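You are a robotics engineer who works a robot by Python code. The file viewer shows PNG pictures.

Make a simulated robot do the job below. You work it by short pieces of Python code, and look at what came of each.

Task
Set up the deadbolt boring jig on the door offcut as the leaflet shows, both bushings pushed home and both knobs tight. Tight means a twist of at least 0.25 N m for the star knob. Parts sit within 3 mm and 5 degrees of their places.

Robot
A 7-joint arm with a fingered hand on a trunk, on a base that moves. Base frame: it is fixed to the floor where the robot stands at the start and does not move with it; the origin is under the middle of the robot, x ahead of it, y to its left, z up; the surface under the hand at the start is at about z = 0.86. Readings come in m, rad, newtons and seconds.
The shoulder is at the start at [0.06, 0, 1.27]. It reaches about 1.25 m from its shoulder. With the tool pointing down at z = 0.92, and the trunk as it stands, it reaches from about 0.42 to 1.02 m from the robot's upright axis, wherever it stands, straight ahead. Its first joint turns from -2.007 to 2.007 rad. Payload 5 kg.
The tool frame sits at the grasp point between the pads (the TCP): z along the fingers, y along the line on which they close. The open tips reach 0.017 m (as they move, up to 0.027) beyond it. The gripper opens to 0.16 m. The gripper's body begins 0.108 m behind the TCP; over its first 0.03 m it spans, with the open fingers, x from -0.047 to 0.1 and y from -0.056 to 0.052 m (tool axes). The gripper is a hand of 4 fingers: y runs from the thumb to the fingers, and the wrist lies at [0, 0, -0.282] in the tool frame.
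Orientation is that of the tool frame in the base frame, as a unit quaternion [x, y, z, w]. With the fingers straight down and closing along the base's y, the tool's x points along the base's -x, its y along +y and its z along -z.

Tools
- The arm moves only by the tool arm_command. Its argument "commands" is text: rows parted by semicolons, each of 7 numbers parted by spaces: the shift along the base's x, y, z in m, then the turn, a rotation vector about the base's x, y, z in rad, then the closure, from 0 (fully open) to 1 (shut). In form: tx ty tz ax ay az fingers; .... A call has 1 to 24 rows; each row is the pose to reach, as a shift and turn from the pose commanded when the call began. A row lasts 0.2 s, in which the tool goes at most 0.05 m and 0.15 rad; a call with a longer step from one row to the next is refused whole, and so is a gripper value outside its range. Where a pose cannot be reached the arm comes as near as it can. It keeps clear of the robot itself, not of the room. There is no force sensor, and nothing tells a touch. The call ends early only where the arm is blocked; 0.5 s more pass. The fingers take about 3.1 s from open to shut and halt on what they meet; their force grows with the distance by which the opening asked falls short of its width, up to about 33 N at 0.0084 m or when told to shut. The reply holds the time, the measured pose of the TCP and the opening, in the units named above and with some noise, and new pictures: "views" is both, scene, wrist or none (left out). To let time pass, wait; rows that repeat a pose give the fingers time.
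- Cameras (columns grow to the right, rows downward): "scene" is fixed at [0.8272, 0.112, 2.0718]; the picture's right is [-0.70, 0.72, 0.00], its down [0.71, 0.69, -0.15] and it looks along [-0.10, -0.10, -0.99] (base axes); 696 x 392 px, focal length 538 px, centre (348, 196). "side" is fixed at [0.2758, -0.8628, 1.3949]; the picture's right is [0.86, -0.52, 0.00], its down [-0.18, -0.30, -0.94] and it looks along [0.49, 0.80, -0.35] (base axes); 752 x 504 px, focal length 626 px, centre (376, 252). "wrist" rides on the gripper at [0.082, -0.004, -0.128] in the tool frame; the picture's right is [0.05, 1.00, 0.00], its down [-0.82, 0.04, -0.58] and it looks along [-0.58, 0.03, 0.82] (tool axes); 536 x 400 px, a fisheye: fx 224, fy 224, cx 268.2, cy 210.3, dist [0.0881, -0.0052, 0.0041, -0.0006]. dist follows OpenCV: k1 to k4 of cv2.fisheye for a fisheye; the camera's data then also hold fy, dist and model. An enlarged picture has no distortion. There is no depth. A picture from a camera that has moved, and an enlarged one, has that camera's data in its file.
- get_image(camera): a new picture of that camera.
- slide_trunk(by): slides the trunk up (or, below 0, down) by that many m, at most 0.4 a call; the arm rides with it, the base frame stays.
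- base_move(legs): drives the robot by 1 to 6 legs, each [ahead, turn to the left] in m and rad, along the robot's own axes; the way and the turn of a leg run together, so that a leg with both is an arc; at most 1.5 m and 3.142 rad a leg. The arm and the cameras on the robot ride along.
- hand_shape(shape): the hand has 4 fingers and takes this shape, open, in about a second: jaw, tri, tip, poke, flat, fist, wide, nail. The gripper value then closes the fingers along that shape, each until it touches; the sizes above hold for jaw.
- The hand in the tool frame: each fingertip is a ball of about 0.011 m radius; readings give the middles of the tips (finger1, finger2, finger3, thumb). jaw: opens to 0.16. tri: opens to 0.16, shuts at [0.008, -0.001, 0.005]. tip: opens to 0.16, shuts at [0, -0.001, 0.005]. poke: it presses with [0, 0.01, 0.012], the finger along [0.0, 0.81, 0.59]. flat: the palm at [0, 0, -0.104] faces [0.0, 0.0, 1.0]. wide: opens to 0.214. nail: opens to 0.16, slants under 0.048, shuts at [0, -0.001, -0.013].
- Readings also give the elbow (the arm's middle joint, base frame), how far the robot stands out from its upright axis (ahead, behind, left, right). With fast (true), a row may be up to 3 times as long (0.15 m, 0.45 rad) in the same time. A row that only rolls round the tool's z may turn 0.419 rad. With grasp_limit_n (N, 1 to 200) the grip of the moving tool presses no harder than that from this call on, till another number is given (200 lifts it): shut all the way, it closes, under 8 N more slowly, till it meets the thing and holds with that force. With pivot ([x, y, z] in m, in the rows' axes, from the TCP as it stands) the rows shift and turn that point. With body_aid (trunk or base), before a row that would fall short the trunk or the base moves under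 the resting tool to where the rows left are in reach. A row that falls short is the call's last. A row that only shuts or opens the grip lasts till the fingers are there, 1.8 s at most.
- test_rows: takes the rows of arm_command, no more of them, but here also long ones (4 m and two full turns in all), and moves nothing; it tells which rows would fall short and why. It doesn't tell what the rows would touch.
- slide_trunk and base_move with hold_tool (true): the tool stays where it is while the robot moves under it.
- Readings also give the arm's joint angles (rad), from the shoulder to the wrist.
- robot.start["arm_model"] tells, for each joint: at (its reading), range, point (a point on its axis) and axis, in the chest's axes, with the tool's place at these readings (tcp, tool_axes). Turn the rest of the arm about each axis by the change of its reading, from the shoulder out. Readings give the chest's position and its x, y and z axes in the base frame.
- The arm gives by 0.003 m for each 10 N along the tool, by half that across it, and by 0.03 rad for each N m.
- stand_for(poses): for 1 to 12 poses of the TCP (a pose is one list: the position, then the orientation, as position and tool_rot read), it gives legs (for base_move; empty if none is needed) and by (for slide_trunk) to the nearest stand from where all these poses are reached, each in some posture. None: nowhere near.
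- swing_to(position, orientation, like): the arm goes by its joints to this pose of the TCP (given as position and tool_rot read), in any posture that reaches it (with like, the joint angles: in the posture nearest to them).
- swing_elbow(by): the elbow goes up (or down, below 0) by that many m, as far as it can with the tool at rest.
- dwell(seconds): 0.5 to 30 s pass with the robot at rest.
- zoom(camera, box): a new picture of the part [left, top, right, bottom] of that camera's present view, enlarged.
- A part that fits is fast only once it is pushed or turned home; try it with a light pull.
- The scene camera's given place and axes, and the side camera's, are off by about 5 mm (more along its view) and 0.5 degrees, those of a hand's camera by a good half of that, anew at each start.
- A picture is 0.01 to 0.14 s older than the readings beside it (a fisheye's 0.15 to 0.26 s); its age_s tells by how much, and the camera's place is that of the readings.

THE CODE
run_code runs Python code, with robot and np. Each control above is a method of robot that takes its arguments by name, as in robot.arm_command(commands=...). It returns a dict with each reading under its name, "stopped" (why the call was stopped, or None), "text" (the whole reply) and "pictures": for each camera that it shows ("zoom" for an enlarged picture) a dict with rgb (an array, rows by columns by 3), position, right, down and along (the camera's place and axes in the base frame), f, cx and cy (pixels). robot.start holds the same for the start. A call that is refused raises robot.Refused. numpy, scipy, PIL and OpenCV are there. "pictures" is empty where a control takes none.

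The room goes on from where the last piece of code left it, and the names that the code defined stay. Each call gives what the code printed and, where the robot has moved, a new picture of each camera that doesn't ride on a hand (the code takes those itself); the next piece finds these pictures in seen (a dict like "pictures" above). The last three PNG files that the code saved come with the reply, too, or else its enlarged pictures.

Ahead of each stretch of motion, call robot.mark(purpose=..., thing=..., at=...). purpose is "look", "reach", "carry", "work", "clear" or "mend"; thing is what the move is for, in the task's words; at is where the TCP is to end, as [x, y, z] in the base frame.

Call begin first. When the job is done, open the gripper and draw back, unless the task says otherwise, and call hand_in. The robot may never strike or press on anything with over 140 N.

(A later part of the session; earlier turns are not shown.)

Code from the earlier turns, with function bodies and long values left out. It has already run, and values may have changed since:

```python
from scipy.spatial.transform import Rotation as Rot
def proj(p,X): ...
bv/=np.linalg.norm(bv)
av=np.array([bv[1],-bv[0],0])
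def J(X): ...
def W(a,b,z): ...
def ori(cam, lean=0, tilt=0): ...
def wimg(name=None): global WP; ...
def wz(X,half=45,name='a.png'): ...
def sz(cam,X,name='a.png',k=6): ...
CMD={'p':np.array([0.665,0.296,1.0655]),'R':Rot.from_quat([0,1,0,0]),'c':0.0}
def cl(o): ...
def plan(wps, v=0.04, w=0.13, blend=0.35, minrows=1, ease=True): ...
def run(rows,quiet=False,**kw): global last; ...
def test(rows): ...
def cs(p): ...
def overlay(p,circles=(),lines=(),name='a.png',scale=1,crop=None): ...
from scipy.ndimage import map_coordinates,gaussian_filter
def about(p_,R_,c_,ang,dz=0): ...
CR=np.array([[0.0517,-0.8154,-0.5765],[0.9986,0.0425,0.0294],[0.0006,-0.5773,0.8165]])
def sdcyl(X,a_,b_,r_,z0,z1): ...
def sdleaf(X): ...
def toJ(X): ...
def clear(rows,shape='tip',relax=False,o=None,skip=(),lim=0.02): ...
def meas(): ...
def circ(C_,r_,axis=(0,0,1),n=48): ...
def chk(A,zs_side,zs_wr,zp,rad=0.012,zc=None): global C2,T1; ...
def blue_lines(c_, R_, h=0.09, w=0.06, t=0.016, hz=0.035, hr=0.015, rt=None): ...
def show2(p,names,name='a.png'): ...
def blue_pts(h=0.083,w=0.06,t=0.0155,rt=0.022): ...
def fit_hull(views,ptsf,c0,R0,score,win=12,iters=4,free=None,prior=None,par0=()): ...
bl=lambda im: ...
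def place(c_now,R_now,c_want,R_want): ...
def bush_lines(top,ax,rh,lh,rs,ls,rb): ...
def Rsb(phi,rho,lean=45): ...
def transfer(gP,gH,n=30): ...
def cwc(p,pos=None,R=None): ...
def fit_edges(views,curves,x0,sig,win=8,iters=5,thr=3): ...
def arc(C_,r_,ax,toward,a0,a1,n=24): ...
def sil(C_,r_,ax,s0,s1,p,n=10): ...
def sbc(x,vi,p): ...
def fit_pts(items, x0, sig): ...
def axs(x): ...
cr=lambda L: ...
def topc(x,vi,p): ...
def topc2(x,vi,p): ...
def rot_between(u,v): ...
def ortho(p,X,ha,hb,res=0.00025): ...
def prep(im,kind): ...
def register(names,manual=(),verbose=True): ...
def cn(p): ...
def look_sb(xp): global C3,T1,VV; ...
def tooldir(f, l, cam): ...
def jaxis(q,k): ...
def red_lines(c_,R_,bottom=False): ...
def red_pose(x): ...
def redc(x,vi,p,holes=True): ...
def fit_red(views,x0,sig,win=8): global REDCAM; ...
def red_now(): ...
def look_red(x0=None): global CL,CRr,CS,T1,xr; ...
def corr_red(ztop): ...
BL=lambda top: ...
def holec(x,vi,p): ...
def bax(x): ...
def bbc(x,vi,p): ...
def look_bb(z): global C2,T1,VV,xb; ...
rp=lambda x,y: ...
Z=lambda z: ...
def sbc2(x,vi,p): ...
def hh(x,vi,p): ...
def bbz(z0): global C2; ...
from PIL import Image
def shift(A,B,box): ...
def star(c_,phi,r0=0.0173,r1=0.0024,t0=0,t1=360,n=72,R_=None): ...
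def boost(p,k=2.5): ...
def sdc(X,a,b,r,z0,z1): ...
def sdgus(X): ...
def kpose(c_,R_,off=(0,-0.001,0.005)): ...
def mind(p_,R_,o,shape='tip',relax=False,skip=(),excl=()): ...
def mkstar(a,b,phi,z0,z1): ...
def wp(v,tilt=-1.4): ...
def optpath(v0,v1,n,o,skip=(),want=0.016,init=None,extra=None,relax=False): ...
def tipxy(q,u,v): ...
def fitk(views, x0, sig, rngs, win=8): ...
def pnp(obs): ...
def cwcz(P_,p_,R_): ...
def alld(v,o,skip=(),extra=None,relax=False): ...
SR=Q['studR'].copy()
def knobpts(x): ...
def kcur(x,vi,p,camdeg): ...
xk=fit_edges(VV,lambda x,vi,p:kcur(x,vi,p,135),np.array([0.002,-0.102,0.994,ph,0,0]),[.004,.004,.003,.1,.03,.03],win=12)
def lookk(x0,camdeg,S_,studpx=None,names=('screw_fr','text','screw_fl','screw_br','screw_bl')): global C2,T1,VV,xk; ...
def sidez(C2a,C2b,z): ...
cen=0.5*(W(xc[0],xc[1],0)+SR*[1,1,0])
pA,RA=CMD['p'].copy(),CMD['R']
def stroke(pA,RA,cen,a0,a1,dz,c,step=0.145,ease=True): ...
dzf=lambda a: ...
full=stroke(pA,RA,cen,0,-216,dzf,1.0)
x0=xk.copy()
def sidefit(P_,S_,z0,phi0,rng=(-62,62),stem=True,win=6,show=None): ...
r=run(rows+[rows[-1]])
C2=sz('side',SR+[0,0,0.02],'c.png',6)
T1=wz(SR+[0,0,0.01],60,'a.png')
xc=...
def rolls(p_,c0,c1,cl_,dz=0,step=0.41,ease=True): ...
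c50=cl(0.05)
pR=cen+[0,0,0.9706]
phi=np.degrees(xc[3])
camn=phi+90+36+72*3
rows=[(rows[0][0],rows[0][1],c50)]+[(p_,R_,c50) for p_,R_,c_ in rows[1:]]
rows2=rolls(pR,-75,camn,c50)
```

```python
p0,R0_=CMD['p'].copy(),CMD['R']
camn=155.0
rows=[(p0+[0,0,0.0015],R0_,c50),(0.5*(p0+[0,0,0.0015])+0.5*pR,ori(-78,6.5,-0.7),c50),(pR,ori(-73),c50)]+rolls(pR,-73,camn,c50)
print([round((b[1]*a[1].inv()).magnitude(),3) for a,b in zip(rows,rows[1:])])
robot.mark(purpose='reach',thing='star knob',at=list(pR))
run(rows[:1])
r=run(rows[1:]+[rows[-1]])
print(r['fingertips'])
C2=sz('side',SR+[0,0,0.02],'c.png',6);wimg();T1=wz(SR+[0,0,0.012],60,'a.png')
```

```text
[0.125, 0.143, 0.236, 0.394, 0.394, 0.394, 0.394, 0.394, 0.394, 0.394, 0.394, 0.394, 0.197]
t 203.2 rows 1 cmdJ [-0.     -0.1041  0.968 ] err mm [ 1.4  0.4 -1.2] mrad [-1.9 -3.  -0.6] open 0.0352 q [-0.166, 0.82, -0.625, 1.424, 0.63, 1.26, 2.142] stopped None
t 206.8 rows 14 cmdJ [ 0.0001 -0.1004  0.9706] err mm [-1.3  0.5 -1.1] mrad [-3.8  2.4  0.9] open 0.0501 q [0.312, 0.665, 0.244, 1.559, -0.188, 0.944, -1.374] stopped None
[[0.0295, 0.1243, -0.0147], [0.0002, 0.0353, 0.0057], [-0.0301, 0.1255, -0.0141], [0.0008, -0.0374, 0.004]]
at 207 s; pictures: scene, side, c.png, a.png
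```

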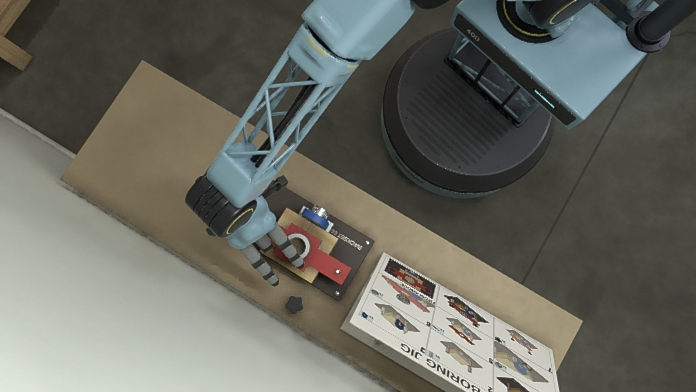

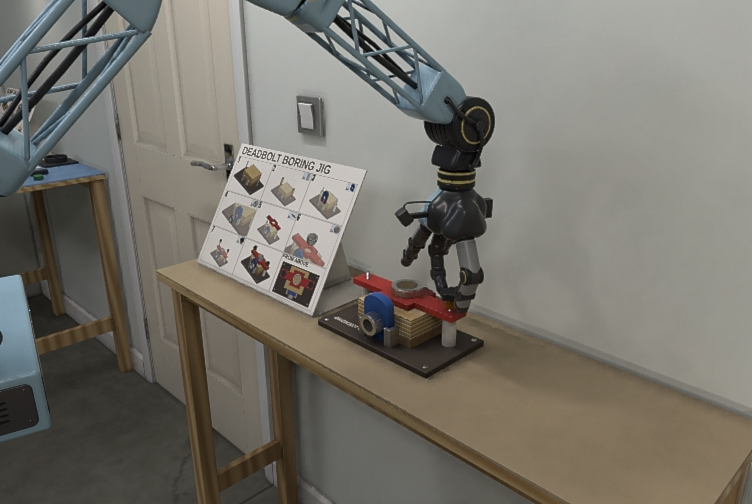

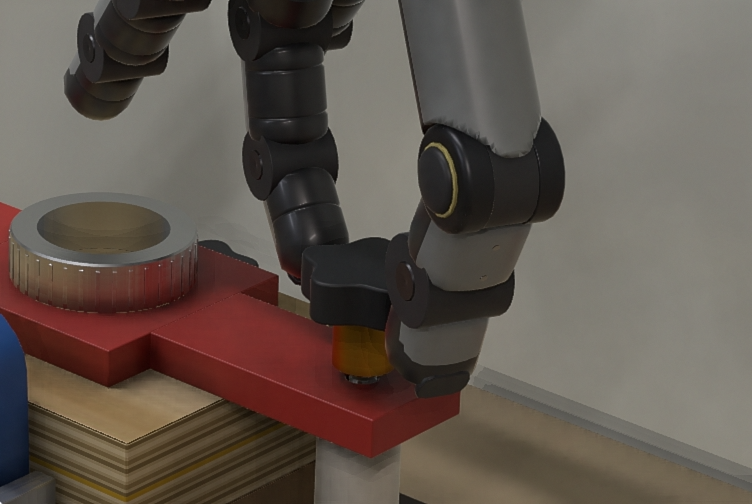

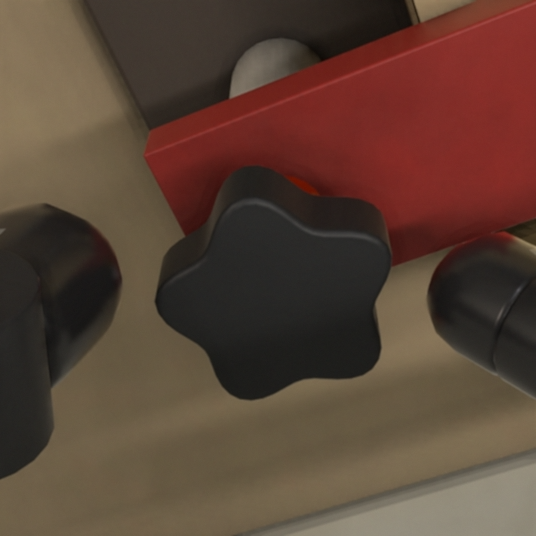

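```python
def stemz(P_,S_,z0,a0=-75,a1=10,show=None):
    q=boost(cs(P_),1.8);s=J(S_);dn=np.array([0,0,-1.])
    def cur(x,vi,p):
        c_=W(s[0],s[1],x[0]);return [arc(c_+dn*0.0302,0.0088,dn,p['position']-c_,a0,a1,20)]
    x=fit_edges([q],cur,np.array([z0]),[.003],win=4)
    print('top z from stem %.4f'%x[0])
    if show:
        u,v=proj(q,S_)[0];overlay(q,lines=[(L,'lime') for L in cur(x,0,q)],name=show,scale=6,crop=(int(u-80),int(v-40),int(u+80),int(v+80)))
    return x[0]
zt=stemz(C2,SR,0.9715,-20,65,show='b.png')
def wfit(camdeg,zt,phi0,S_,show='a.png'):
    s=J(S_);q=boost(cwc(T1),2)
    def cur(x,vi,p):
        c_=W(x[0],x[1],zt);S=lambda dz,t0,t1:star(c_-[0,0,dz],x[2],0.01745,0.0024,camdeg+t0,camdeg+t1,max(6,int((t1-t0)/4)))
        return [S(0,115,245),S(0.012,-45,45)]
    x=fit_edges([q],cur,np.array([s[0],s[1],np.radians(phi0)]),[.003,.003,.2],win=16,iters=6)
    print('knob in cmd frame',x[:2],'phi %.1f'%np.degrees(x[2]),'in tool',CMD['R'].inv().apply(W(x[0],x[1],zt-0.006)-CMD['p']))
    if show: overlay(q,lines=[(L,'lime') for L in cur(x,0,q)],name=show,scale=1)
    return x
xw=wfit(155,zt,-115,SR)
```

```text
n 20 med 0.2212102902981044
top z from stem 0.9716
n 54 med 0.22740099887604798
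knob in cmd frame [ 0.0013 -0.1002] phi -114.1 in tool [-0.001   0.0007  0.005 ]
at 207 s; pictures: b.png, a.png
```

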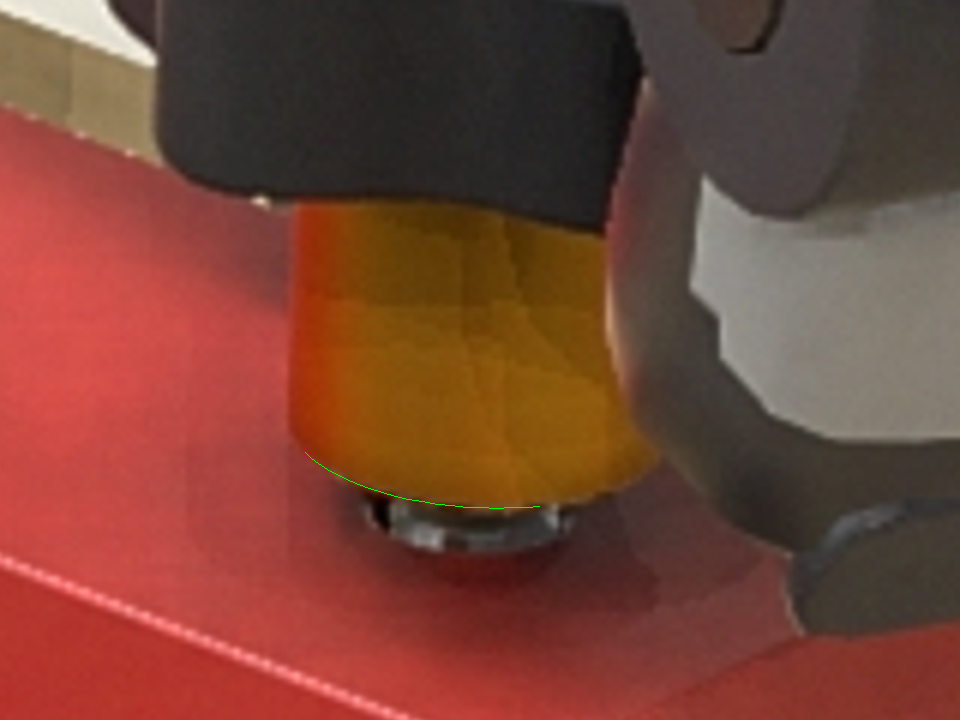

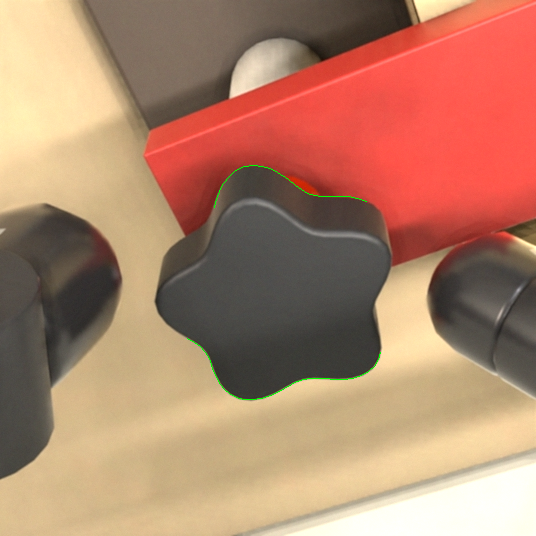

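```python
c30=cl(0.030)
robot.mark(purpose='work',thing='star knob',at=list(pR))
r=run([(pR,ori(155),c30)])
print(r['fingertips'])
rows=rolls(pR,155,-97,c30,dz=-0.00125*252/360)
test(rows)
r=run(rows)
print(r['fingertips'],r['elbow'])
wimg('w.png');T1=wz(SR+[0,0,0.012],60,'a.png')
```

```text
t 208.8 rows 1 cmdJ [ 0.0001 -0.1004  0.9706] err mm [-1.5 -0.4 -0.3] mrad [-3.6  4.4 -1.1] open 0.0352 q [0.311, 0.665, 0.244, 1.557, -0.188, 0.946, -1.372] stopped None
[[0.0297, 0.0955, 0.004], [0.0004, 0.0253, 0.004], [-0.0301, 0.0991, 0.0028], [0.0005, -0.03, 0.0042]]
every row is in reach
fingertips at the last pose, as now bent (base frame): [[0.792, -0.147, 0.966], [0.859, -0.109, 0.965], [0.783, -0.088, 0.967], [0.914, -0.103, 0.966]]
t 212.0 rows 12 cmdJ [ 0.0001 -0.1004  0.9697] err mm [ 0.4  1.2 -0.2] mrad [-0.2  2.8  2.3] open 0.0346 q [-0.358, 0.791, -0.778, 1.557, 0.613, 1.052, 2.445] stopped None
[[0.0294, 0.0951, 0.0043], [-0.0002, 0.0263, 0.0067], [-0.0304, 0.0976, 0.0031], [-0.0005, -0.0284, 0.0039]] [0.522, 0.1032, 1.4472]
at 212 s; pictures: scene, side, w.png, a.png
```

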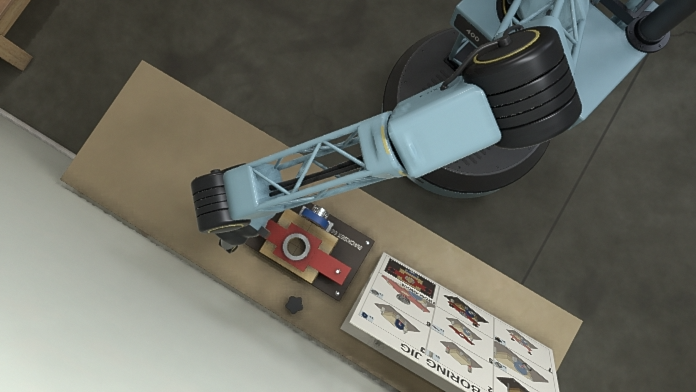

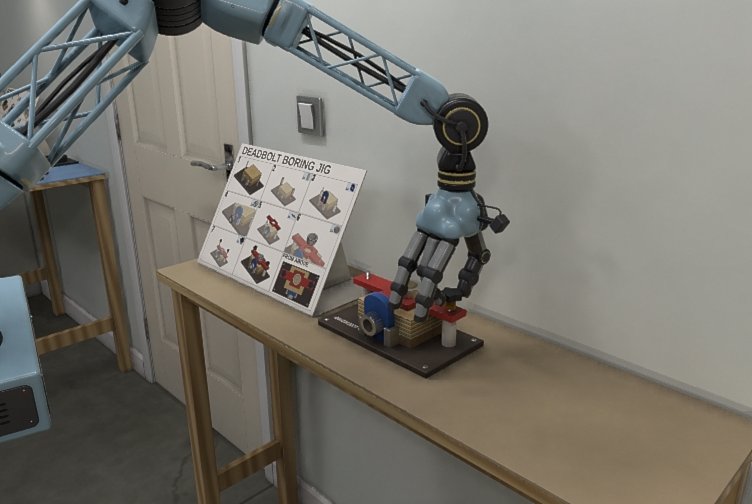

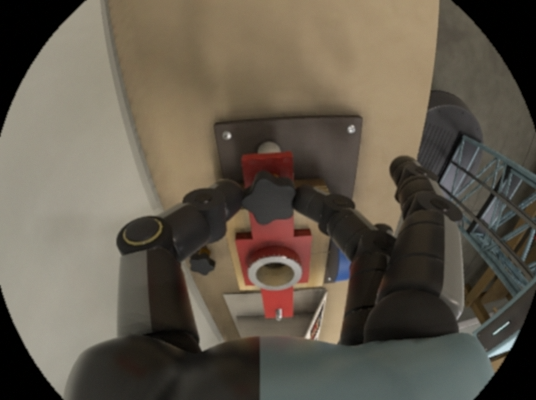

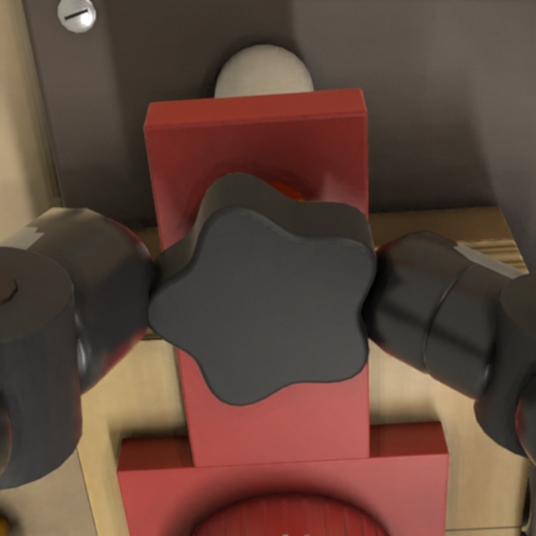

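```python
def knobphase(camdeg,zt,phi0,S_):
    global T1
    wimg();T1=wz(W(*J(S_)[:2],zt-0.008),60,'a.png');return wfit(camdeg,zt,phi0,S_)
def regrip(cam_now,cam_next,z,cen_):
    p_=cen_+[0,0,z]
    robot.mark(purpose='reach',thing='star knob',at=list(p_))
    rows=[(CMD['p'],CMD['R'],c50)]+rolls(CMD['p'],cam_now,cam_next,c50,dz=z-CMD['p'][2])
    return run(rows)
def turn(cam0,cam1,c,pitch=0.00125,**kw):
    p_=CMD['p'].copy();robot.mark(purpose='work',thing='star knob',at=list(p_))
    rows=[(p_,CMD['R'],c)]+rolls(p_,cam0,cam1,c,dz=pitch*(cam1-cam0)/360)
    return run(rows,**kw)
zt=0.9707;xw=knobphase(-97,zt,-114-249,SR)
cam=-97
for it in range(2):
    phi=np.degrees(xw[2]);camn=phi+126+72*np.round((122-phi-126)/72)
    regrip(cam,camn,zt-0.001,cen)
    C2=sz('side',SR+[0,0,0.02],'c.png',6)
    xw=knobphase(camn,zt,phi,SR)
    if it==0: Image.fromarray(C2['rgb']).save('b.png')
    cam=-97;r=turn(camn,cam,c30)
    zt-=0.00125*(camn-cam)/360
    xw=knobphase(cam,zt,np.degrees(xw[2])+cam-camn+3,SR);print('lag',(np.degrees(xw[2])+126-cam+36)%72-36)
```

```text
n 54 med 0.2473525566908549
knob in cmd frame [-0.0013 -0.0982] phi -364.0 in tool [-0.0021  0.0016  0.005 ]
t 216.0 rows 12 cmdJ [ 0.0001 -0.1004  0.9697] err mm [1.2 0.3 0.2] mrad [-1.9  0.8  8.4] open 0.05 q [0.23, 0.656, 0.126, 1.553, -0.098, 0.939, -0.873] stopped None
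n 54 med 0.5716714503996878
knob in cmd frame [-0.0002 -0.1016] phi -363.2 in tool [-0.0009 -0.0009  0.005 ]
t 219.8 rows 12 cmdJ [ 0.0001 -0.1004  0.9689] err mm [-0.1  2.2  1.3] mrad [-1.3 -1.5 -3.4] open 0.034 q [-0.363, 0.792, -0.784, 1.56, 0.62, 1.049, 2.445] stopped None
n 54 med 0.38222473850865313
knob in cmd frame [-0.0014 -0.0999] phi -582.4 in tool [-0.0003  0.0015  0.005 ]
lag 0.5990562860270074
t 223.8 rows 12 cmdJ [ 0.0001 -0.1004  0.9689] err mm [-0.3  0.5  0.8] mrad [-2.6 -1.   4.7] open 0.0512 q [0.222, 0.654, 0.112, 1.559, -0.089, 0.932, -0.834] stopped None
n 54 med 0.5613168227818087
knob in cmd frame [-0.0001 -0.1007] phi -581.8 in tool [-0.0001 -0.0003  0.005 ]
t 227.4 rows 12 cmdJ [ 0.0001 -0.1004  0.9682] err mm [0.3 1.9 1.2] mrad [ 3.  -2.7 -3.4] open 0.0335 q [-0.354, 0.787, -0.77, 1.56, 0.611, 1.047, 2.452] stopped None
n 54 med 0.530227607647286
knob in cmd frame [-0.0012 -0.1   ] phi -798.5 in tool [-0.0003  0.0013  0.005 ]
lag 0.5248756632473714
at 227 s; pictures: scene, side, b.png, c.png, a.png
```

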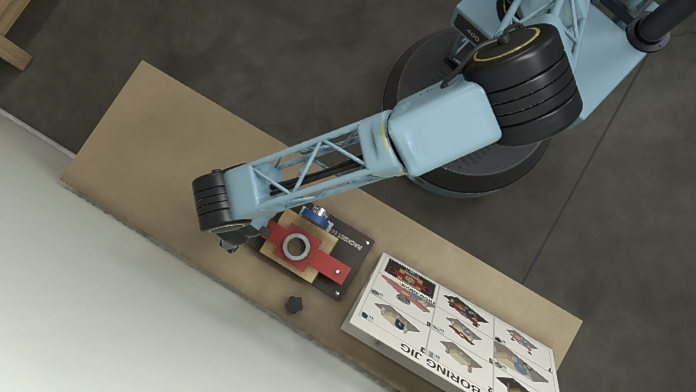

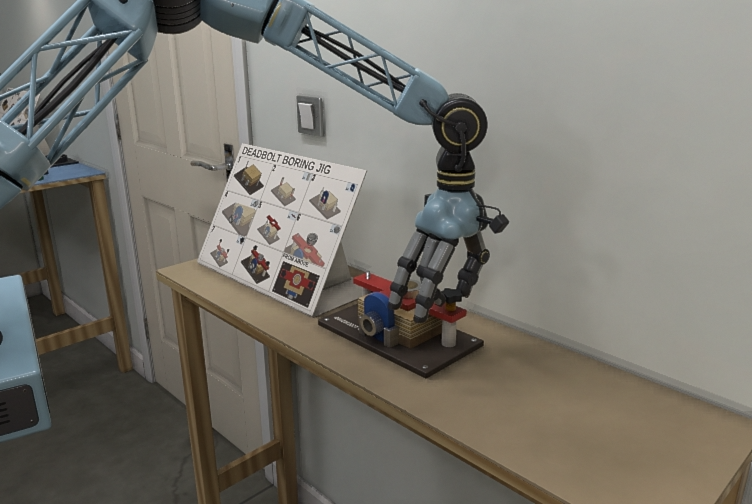

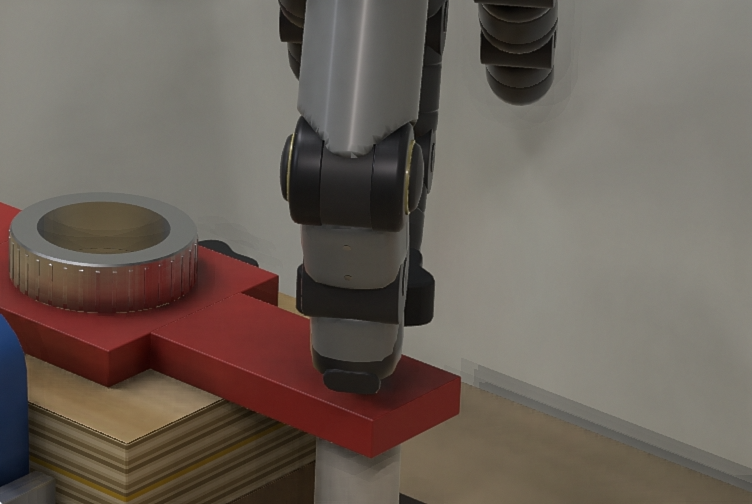

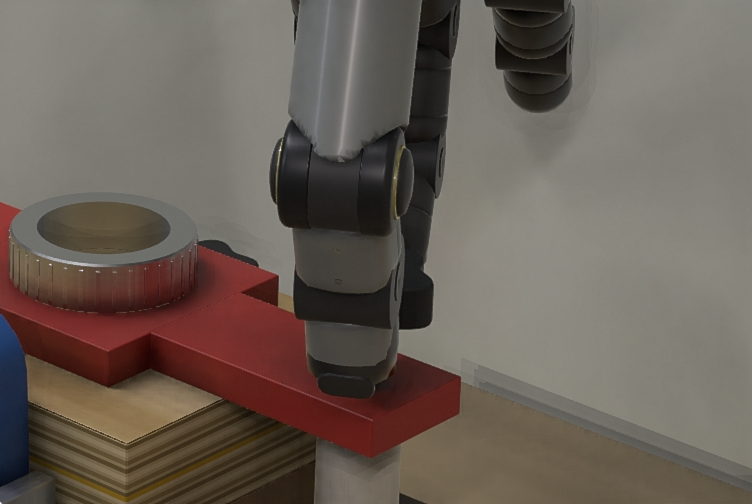

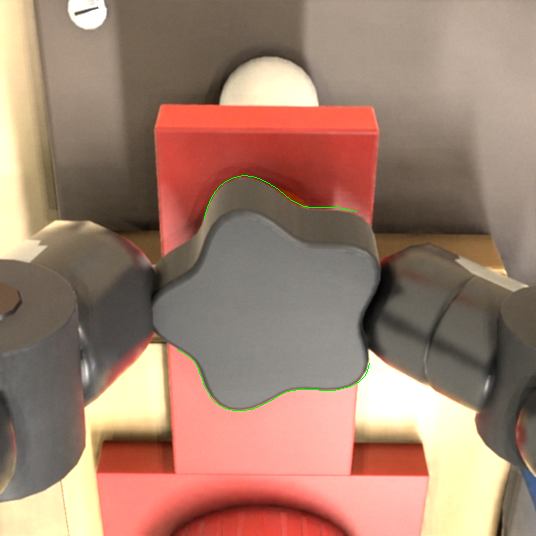

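```python
phi=np.degrees(xw[2]);camn=phi+126+72*np.round((122-phi-126)/72);print(camn)
regrip(cam,camn,0.9682,cen)
r=turn(camn,35,c30)
C2=sz('side',SR+[0,0,0.02],'c.png',6)
xs=sidefit(C2,SR,0.9689,np.radians(phi+35-camn),show='b.png')
```

```text
119.52487566324737
t 231.4 rows 12 cmdJ [ 0.0001 -0.1004  0.9682] err mm [-0.6  0.4  1. ] mrad [-0.   0.   1.6] open 0.0504 q [0.216, 0.654, 0.105, 1.559, -0.08, 0.934, -0.836] stopped None
t 233.9 rows 6 cmdJ [ 0.0001 -0.1004  0.9679] err mm [-2.   0.5  0.1] mrad [-0.8  1.8 -9.8] open 0.0337 q [-0.021, 0.665, -0.244, 1.56, 0.183, 0.942, 0.454] stopped None
n 60 med 0.2387588792312545
top z 0.9690 phi -883.8 lat -0.07 mm
at 234 s; pictures: scene, side, c.png, b.png
```

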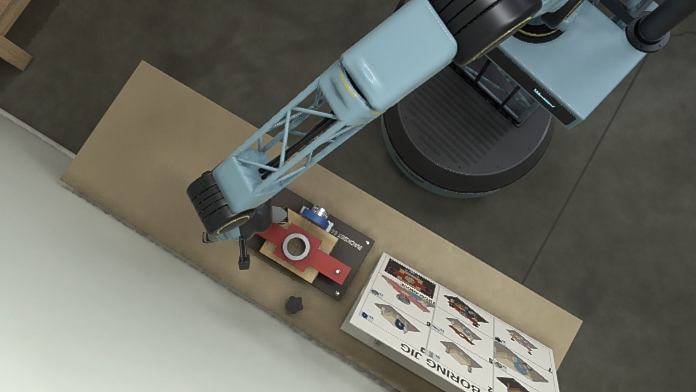

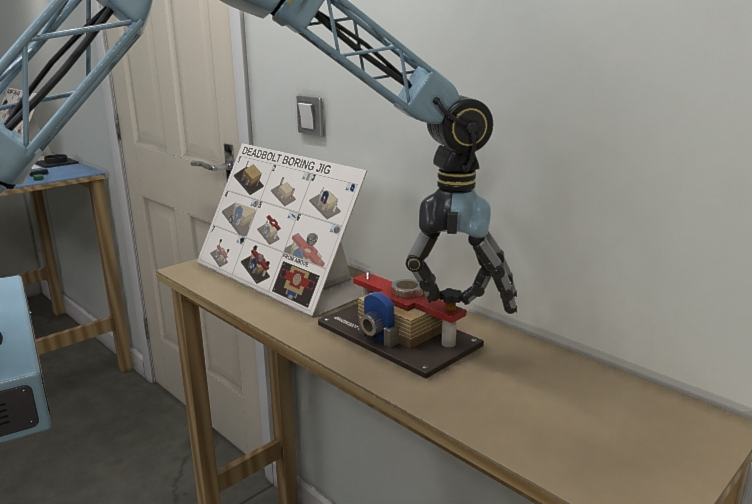

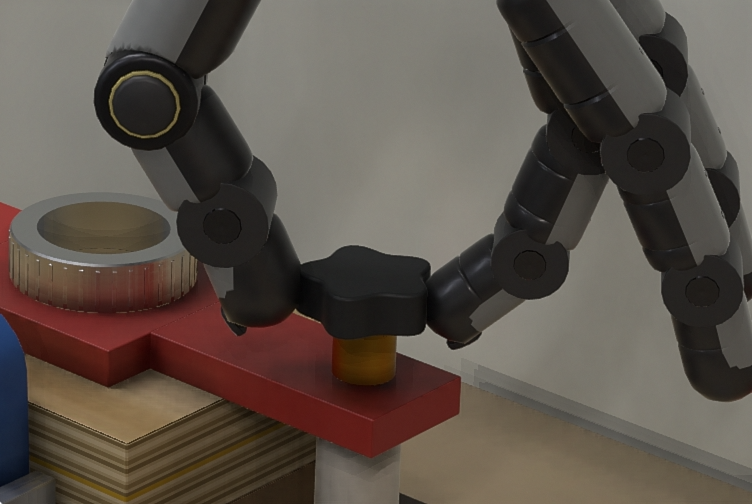

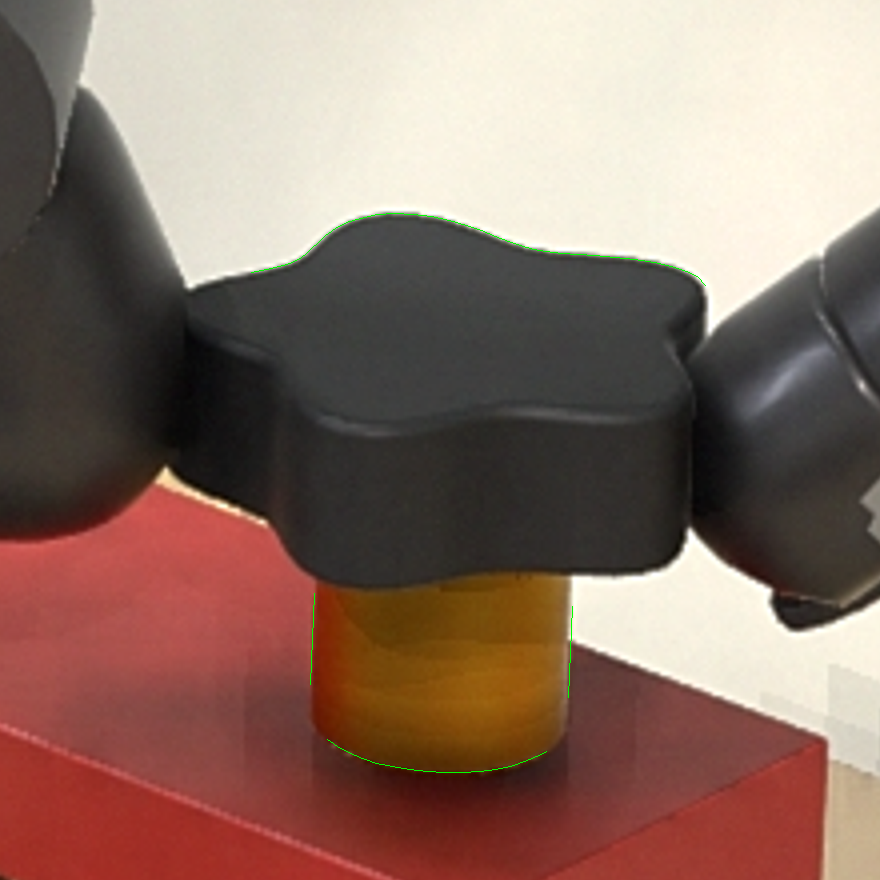

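```python
def twist(n=6):
    E=[]
    for i in range(n):
        g=robot.get_image(camera='wrist')
        if 'tool_rot' in g: E.append((Rot.from_quat(g['tool_rot'])*CMD['R'].inv()).as_rotvec()[2]*1000)
        else:
            p=g['pictures']['wrist'];Rc=np.stack([p['right'],p['down'],p['along']],1);E.append((Rot.from_matrix(Rc@CR.T)*CMD['R'].inv()).as_rotvec()[2]*1000)
    print('twist mrad',np.round(E,1),'mean %.1f'%np.mean(E));return np.mean(E)
twist()
r=run(rolls(CMD['p'],35,-97,c30,dz=-0.00046));twist(3)
xw=knobphase(-97,0.9685,-883.8-132,SR)
phi=np.degrees(xw[2]);camn=phi+126+72*np.round((122-phi-126)/72);print(camn)
regrip(-97,camn,0.9676,cen)
r=turn(camn,-97,c30);twist(3)
xw=knobphase(-97,0.9678,phi-97-camn,SR);print('lag',(np.degrees(xw[2])+126+97+36)%72-36)
```

```text
twist mrad [-10.3 -10.3 -10.3 -10.3 -10.3 -10.3] mean -10.3
t 235.7 rows 7 cmdJ [ 0.0001 -0.1004  0.9674] err mm [0.2 3.  0.4] mrad [ 5.5  3.1 -6.2] open 0.0333 q [-0.353, 0.791, -0.77, 1.557, 0.614, 1.051, 2.452] stopped None
twist mrad [-7.6 -7.6 -7.6] mean -7.6
n 54 med 0.47880340658745146
knob in cmd frame [-0.002  -0.0997] phi -1014.6 in tool [-0.0005  0.0021  0.0049]
119.44799442357885
t 240.4 rows 12 cmdJ [ 0.0001 -0.1004  0.9676] err mm [ 0.6 -0.  -1.9] mrad [-2.1  5.3 -1.6] open 0.0505 q [0.218, 0.661, 0.105, 1.553, -0.082, 0.935, -0.831] stopped None
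t 244.1 rows 12 cmdJ [ 0.0001 -0.1004  0.9668] err mm [ 0.   2.3 -0.8] mrad [-3.   2.7 -0.6] open 0.0342 q [-0.358, 0.792, -0.775, 1.56, 0.613, 1.045, 2.449] stopped None
twist mrad [0.3 0.3 0.3] mean 0.3
n 54 med 0.2612555576996057
knob in cmd frame [-0.0008 -0.0988] phi -1230.4 in tool [-0.0015  0.0011  0.005 ]
lag 0.6251359321827294
at 244 s; pictures: scene, side, a.png
```

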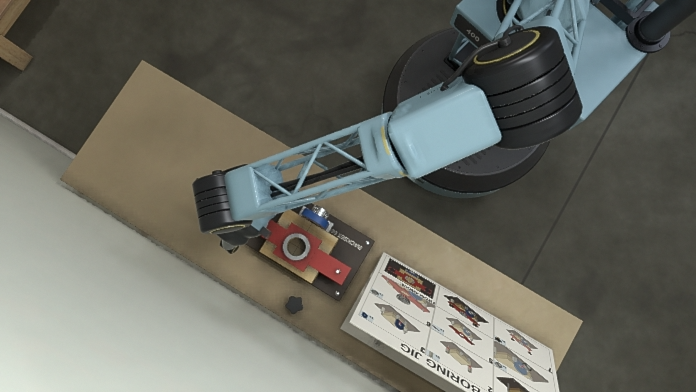

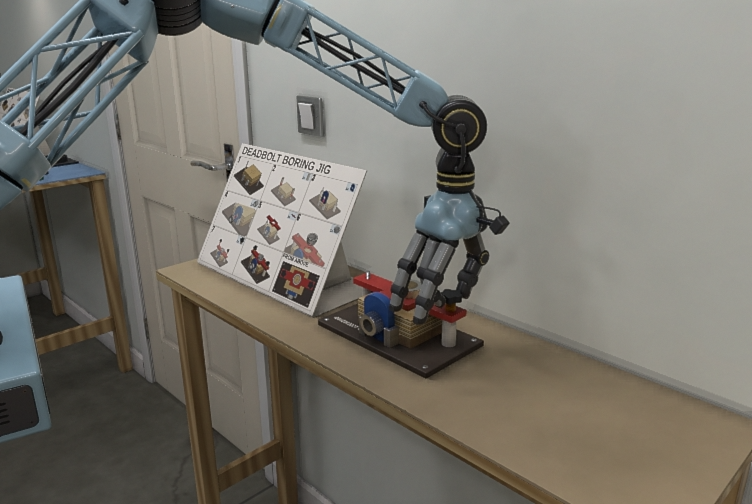

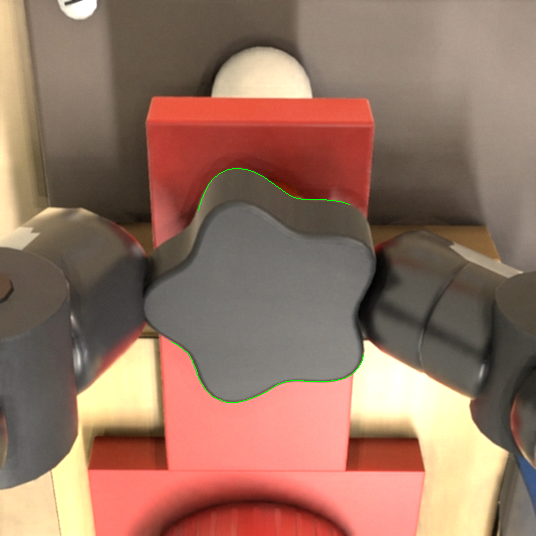

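```python
phi=np.degrees(xw[2]);camn=phi+126+72*np.round((122-phi-126)/72);print(camn)
regrip(-97,camn,0.9668,cen)
c26=cl(0.026)
r=turn(camn,35,c26,grasp_limit_n=20);print(r['fingertips'])
C2=sz('side',SR+[0,0,0.02],'c.png',6)
xs=sidefit(C2,SR,0.9675,np.radians(phi+35-camn),show='b.png')
xw=knobphase(35,xs[0],phi+35-camn,SR);print('lag',(np.degrees(xw[2])+126-35+36)%72-36)
```

```text
119.62513593218273
t 248.0 rows 12 cmdJ [ 0.0001 -0.1004  0.9668] err mm [-1.4  0.6 -0.6] mrad [-3.7  1.6  2.5] open 0.0499 q [0.215, 0.658, 0.103, 1.562, -0.084, 0.927, -0.838] stopped None
t 250.3 rows 6 cmdJ [ 0.0001 -0.1004  0.9665] err mm [-0.6 -0.6 -1.2] mrad [ 0.   0.  -1.6] open 0.034 q [-0.021, 0.667, -0.244, 1.562, 0.185, 0.935, 0.447] stopped None
[[0.03, 0.0968, 0.0042], [0.0003, 0.0237, 0.0055], [-0.029, 0.0984, 0.0035], [-0.0001, -0.0298, 0.0033]]
n 60 med 0.2359405526098201
top z 0.9674 phi -1315.4 lat -0.05 mm
n 54 med 0.2609302961936523
knob in cmd frame [-0.0016 -0.1017] phi -1314.9 in tool [-0.0021  0.0001  0.0051]
lag 0.07719513866891248
at 250 s; pictures: scene, side, c.png, b.png, a.png
```

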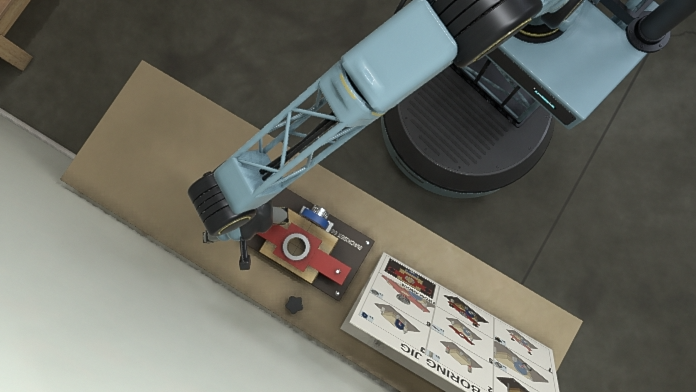

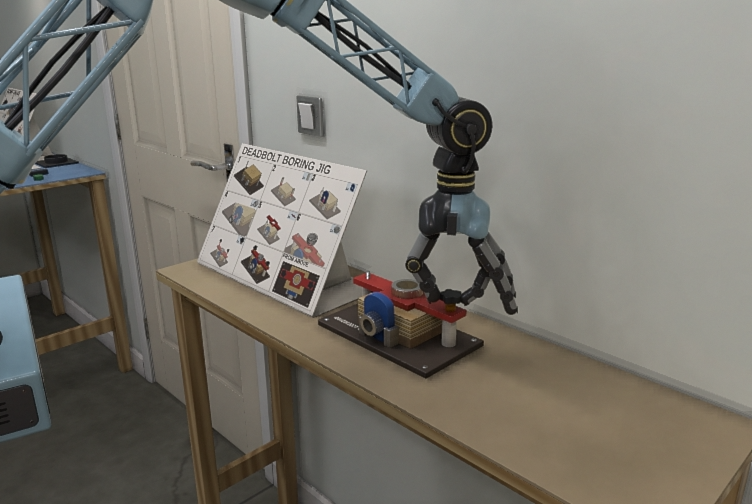

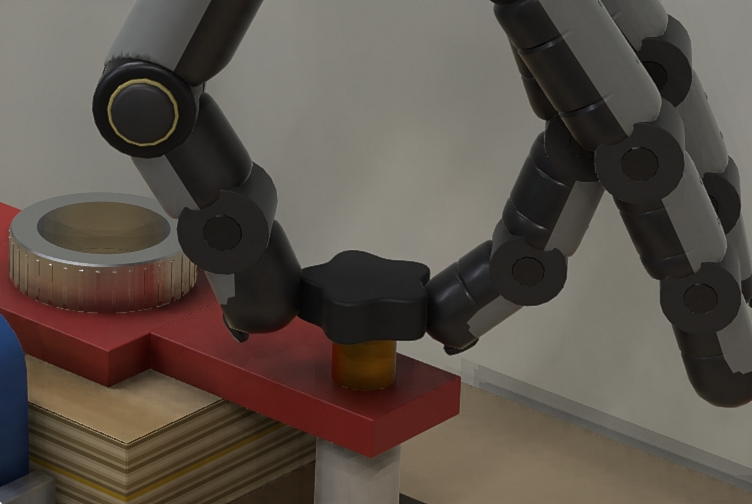

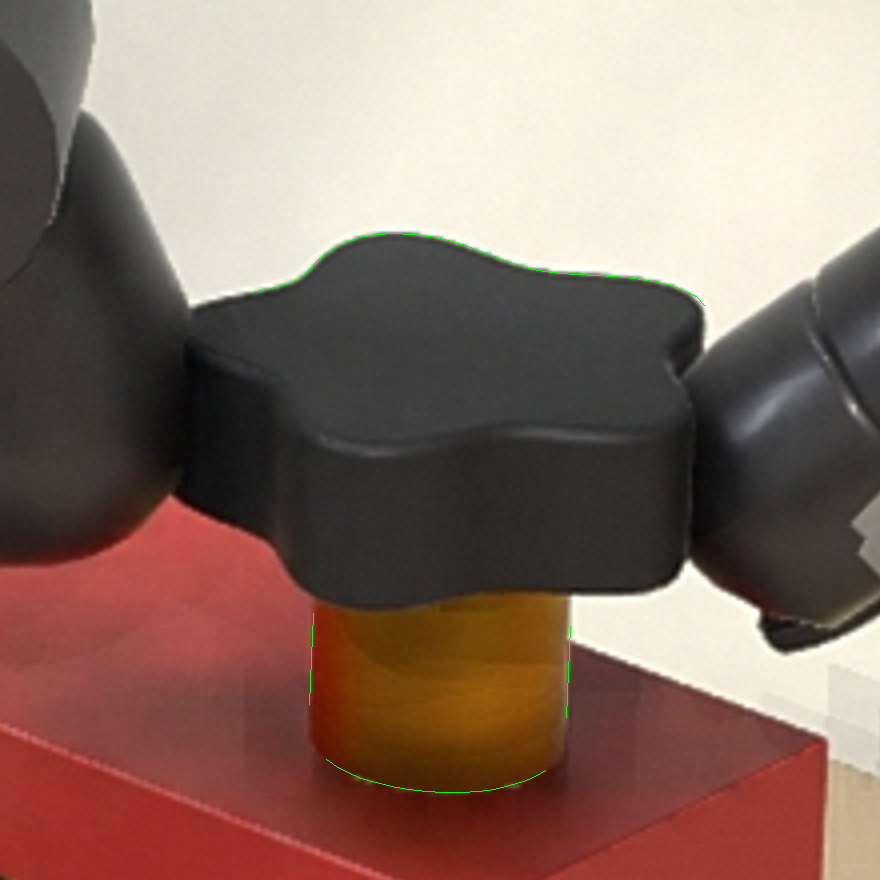

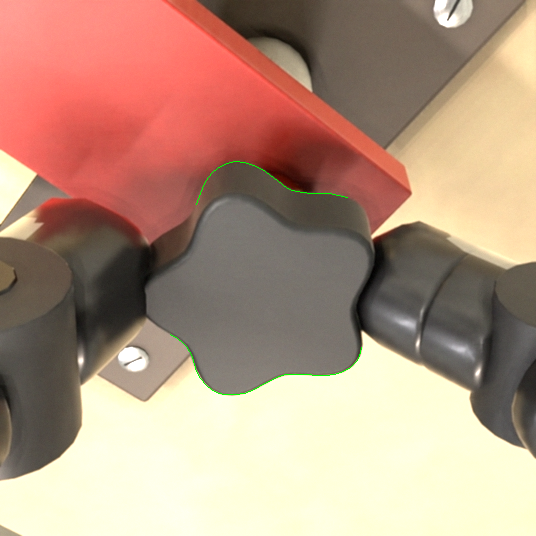

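```python
cam=35;phi=np.degrees(xw[2]);lag=0
while cam>-80:
    cam-=20
    r=run([(CMD['p']+[0,0,-0.00005],ori(cam),c26)])
    xw=knobphase(cam,0.9673,phi-20,SR);phi=np.degrees(xw[2]);lag=(phi+126-cam+36)%72-36
    print('cam',cam,'lag %.1f'%lag,r['fingertips'][1],r['fingertips'][3])
    if lag>2.0: break
C2=sz('side',SR+[0,0,0.02],'c.png',6)
```

```text
t 251.0 rows 1 cmdJ [ 0.0001 -0.1004  0.9665] err mm [-0.7 -0.4 -1.3] mrad [1.  4.4 0.4] open 0.034 q [-0.073, 0.679, -0.323, 1.56, 0.248, 0.949, 0.747] stopped None
n 54 med 0.31823342352952166
knob in cmd frame [-0.0021 -0.1012] phi -1334.7 in tool [-0.0023  0.0001  0.0052]
cam 15 lag 0.3 [0.0001, 0.0254, 0.0054] [-0.0001, -0.0298, 0.0033]
t 251.5 rows 1 cmdJ [ 0.0001 -0.1004  0.9664] err mm [-0.6 -0.2 -1.2] mrad [3.6 6.3 0.3] open 0.0339 q [-0.127, 0.693, -0.403, 1.559, 0.311, 0.96, 1.051] stopped None
n 54 med 0.3241358967803875
knob in cmd frame [-0.0023 -0.1006] phi -1354.2 in tool [-0.0024  0.0004  0.0051]
cam -5 lag 0.8 [0.0001, 0.0254, 0.0054] [-0.0001, -0.0298, 0.0033]
t 252.1 rows 1 cmdJ [ 0.0001 -0.1004  0.9664] err mm [-2.   1.3 -1.1] mrad [0.6 6.  2.9] open 0.0338 q [-0.19, 0.71, -0.497, 1.56, 0.386, 0.976, 1.346] stopped None
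n 54 med 0.37652574520350024
knob in cmd frame [-0.0023 -0.1001] phi -1374.0 in tool [-0.0023  0.0007  0.0051]
cam -25 lag 1.0 [0.0001, 0.0254, 0.0054] [0.0002, -0.0295, 0.0041]
t 252.7 rows 1 cmdJ [ 0.0001 -0.1004  0.9663] err mm [-1.5  1.6 -0.9] mrad [-1.4  2.5  1.2] open 0.0335 q [-0.241, 0.73, -0.578, 1.56, 0.449, 0.988, 1.653] stopped None
n 54 med 0.26068589485546156
knob in cmd frame [-0.0022 -0.0995] phi -1393.6 in tool [-0.0022  0.001   0.005 ]
cam -45 lag 1.4 [0.0004, 0.0247, 0.0069] [0.0002, -0.0295, 0.0041]
t 253.3 rows 1 cmdJ [ 0.0001 -0.1004  0.9663] err mm [-0.4  0.2 -1.6] mrad [0.8 6.3 1.8] open 0.0335 q [-0.286, 0.756, -0.654, 1.557, 0.511, 1.014, 1.955] stopped None
n 54 med 0.2674176809914625
knob in cmd frame [-0.002  -0.0989] phi -1412.3 in tool [-0.0023  0.0013  0.005 ]
cam -65 lag 2.7 [0.0004, 0.0247, 0.0069] [0.0002, -0.0295, 0.0041]
at 253 s; pictures: scene, side, a.png, c.png
```

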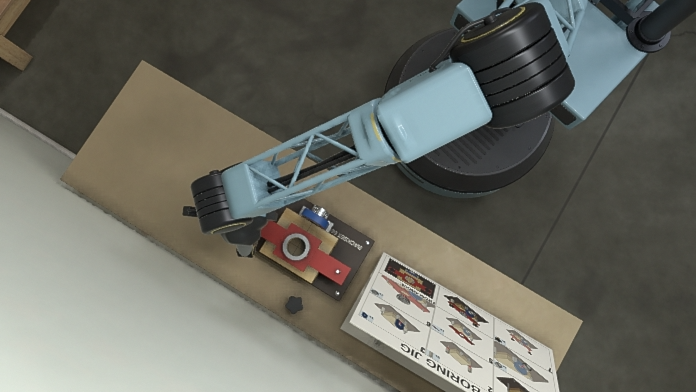

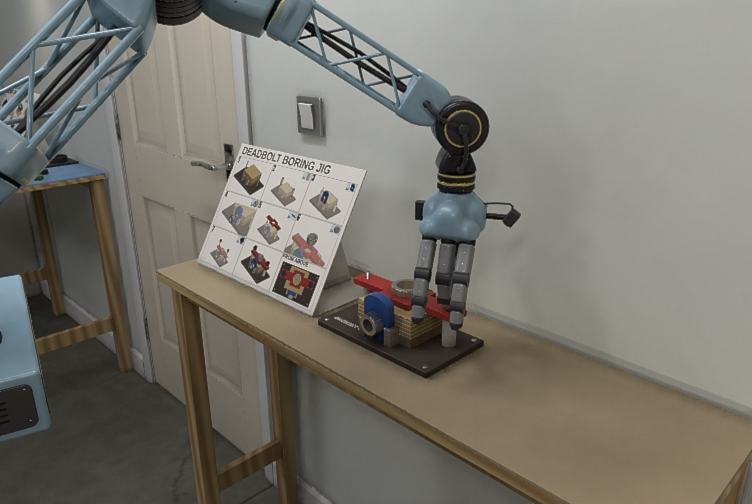

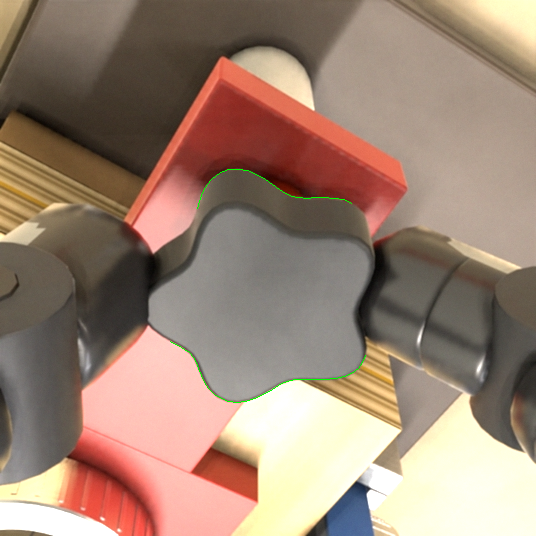

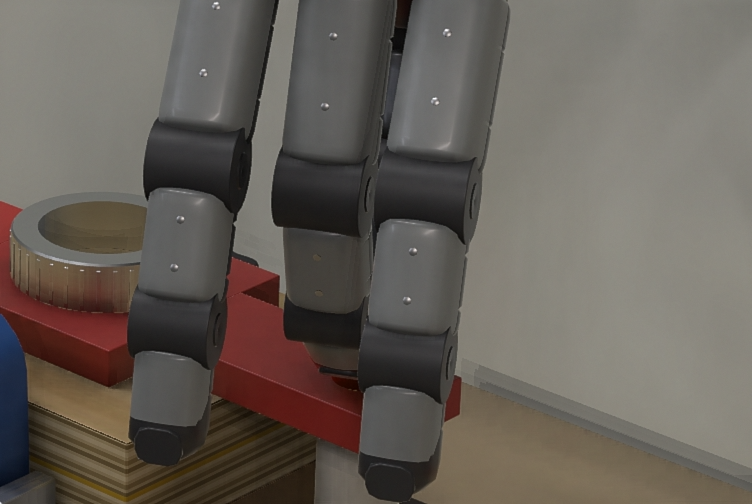

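```python
for i in range(3):
    cam-=10;ph0=phi
    r=run([(CMD['p'],ori(cam),c26)])
    xw=knobphase(cam,0.9671,phi-7,SR);phi=np.degrees(xw[2]);lag=(phi+126-cam+36)%72-36
    print('cam',cam,'lag %.1f'%lag,'knob moved %.1f'%(ph0-phi),r['fingertips'][1],r['fingertips'][3])
    if ph0-phi<4: break
```

```text
t 254.0 rows 1 cmdJ [ 0.0001 -0.1004  0.9663] err mm [-0.1 -0.3 -1.4] mrad [ 0.7 -2.7  5.3] open 0.0331 q [-0.309, 0.763, -0.691, 1.562, 0.546, 1.014, 2.103] stopped None
n 54 med 0.27274738918971975
knob in cmd frame [-0.002 -0.098] phi -1419.7 in tool [-0.0029  0.0013  0.0052]
cam -75 lag 5.3 knob moved 7.3 [0.0006, 0.026, 0.0063] [-0.0003, -0.028, 0.0031]
t 254.6 rows 1 cmdJ [ 0.0001 -0.1004  0.9663] err mm [0.1 0.2 0.1] mrad [-2.1  4.   6.2] open 0.033 q [-0.328, 0.78, -0.73, 1.555, 0.574, 1.031, 2.257] stopped None
n 54 med 0.23697968689010734
knob in cmd frame [-0.0017 -0.0971] phi -1426.4 in tool [-0.0035  0.0015  0.0052]
cam -85 lag 8.6 knob moved 6.8 [0.0006, 0.026, 0.0063] [-0.0003, -0.028, 0.0031]
t 255.2 rows 1 cmdJ [ 0.0001 -0.1004  0.9663] err mm [ 0.5 -4.3 -0.5] mrad [-7.4  3.7  4.2] open 0.0319 q [-0.349, 0.794, -0.77, 1.555, 0.604, 1.044, 2.412] stopped None
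n 20 med 0.6329369316576973
knob in cmd frame [-0.0003 -0.0978] phi -1437.7 in tool [-0.0026  0.0006  0.0052]
cam -95 lag 7.3 knob moved 11.3 [0.0008, 0.0251, 0.0061] [-0.0005, -0.0257, 0.0028]
at 255 s; pictures: scene, side, a.png
```

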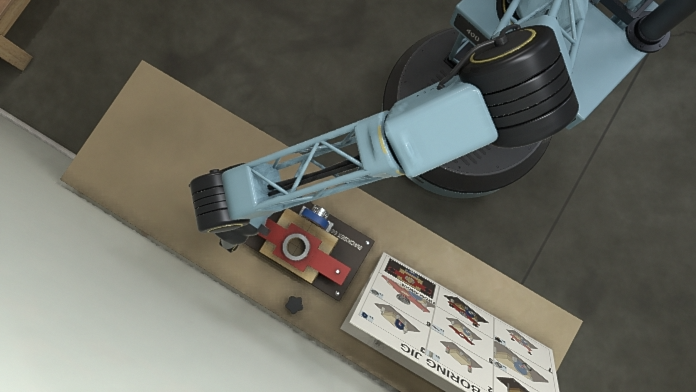

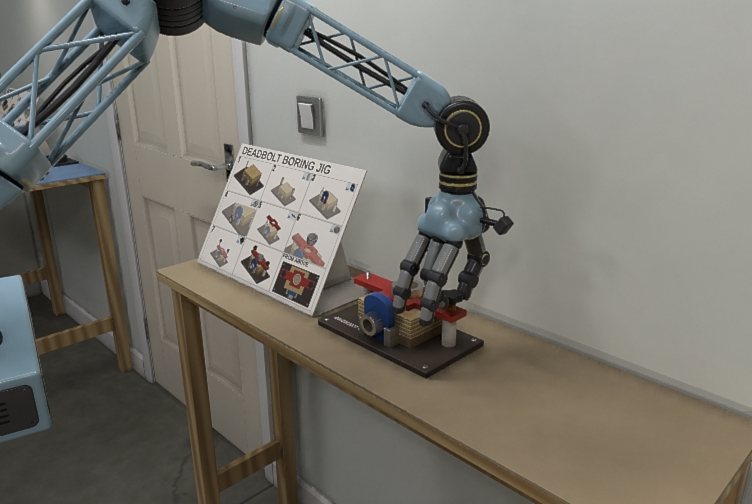

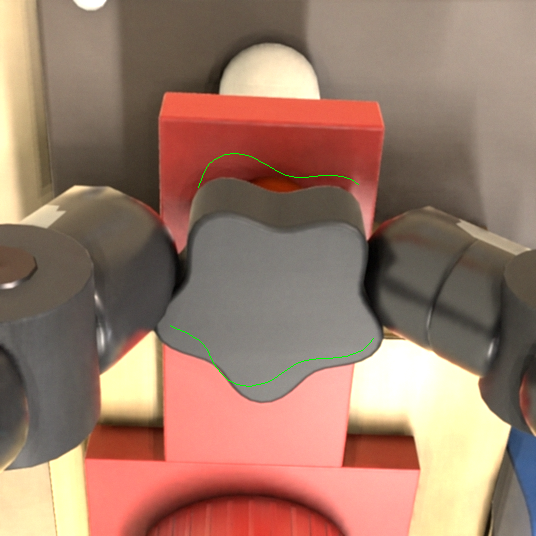

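```python
def wfit2(camdeg,zt,phi0,S_,show='a.png'):
    # coarse search first, then the edge fit
    s=J(S_);q=boost(cwc(T1),2);img=gaussian_filter(q['rgb'].astype(float),(1.5,1.5,0));G=np.sqrt((np.gradient(img,axis=0)**2+np.gradient(img,axis=1)**2).sum(2));G=np.sqrt(G)
    def cur(x,vi,p):
        c_=W(x[0],x[1],zt);S=lambda dz,t0,t1:star(c_-[0,0,dz],x[2],0.01745,0.0024,camdeg+t0,camdeg+t1,max(6,int((t1-t0)/4)))
        return [S(0,115,245),S(0.012,-45,45)]
    c0=J(CMD['p']) if S_ is None else s;best=(-1,)
    for ph in np.arange(-36,36,3):
        L=np.vstack(cur([c0[0],c0[1],np.radians(phi0+ph)],0,q))
        for da in np.arange(-0.007,0.0071,0.0005):
            X=L[None]+da*av+np.arange(-0.007,0.0071,0.0005)[:,None,None]*bv
            uv=proj(q,X.reshape(-1,3));v=map_coordinates(G,[uv[:,1]-.5,uv[:,0]-.5],order=1).reshape(len(X),-1).mean(1);j=np.argmax(v)
            if v[j]>best[0]: best=(v[j],c0[0]+da,c0[1]-0.007+0.0005*j,np.radians(phi0+ph))
    x=fit_edges([q],cur,np.array(best[1:]),[.003,.003,.2],win=6,iters=4)
    print('knob in cmd frame',x[:2],'phi %.1f'%np.degrees(x[2]),'in tool',CMD['R'].inv().apply(W(x[0],x[1],zt-0.006)-CMD['p']))
    if show: overlay(q,lines=[(L,'lime') for L in cur(x,0,q)],name=show,scale=1)
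    return x
wfit=wfit2
xw=knobphase(cam,0.9671,-1427,SR);phi=np.degrees(xw[2])
for c_ in (-95,-105,-115,-125):
    R_=ori(c_);clear([(cen+[0,0,0.9663]+R_.apply([0.008,0,0]),R_,1.0)],relax=True,o=0.03,skip=('studR','spR','redA'),lim=0.03)
```

```text
n 54 med 0.25293890383565026
knob in cmd frame [-0.0006 -0.0946] phi -1429.2 in tool [-0.0058  0.0012  0.0052]

blue 15 (f3tip,row 0)
blue 1 (f3tip,row 0)
wood 27 (f3tip,row 0); blue -5 (f3tip,row 0); smallB 27 (f3tip,row 0); redM 26 (f3tip,row 0)
at 255 s; pictures: a.png
```

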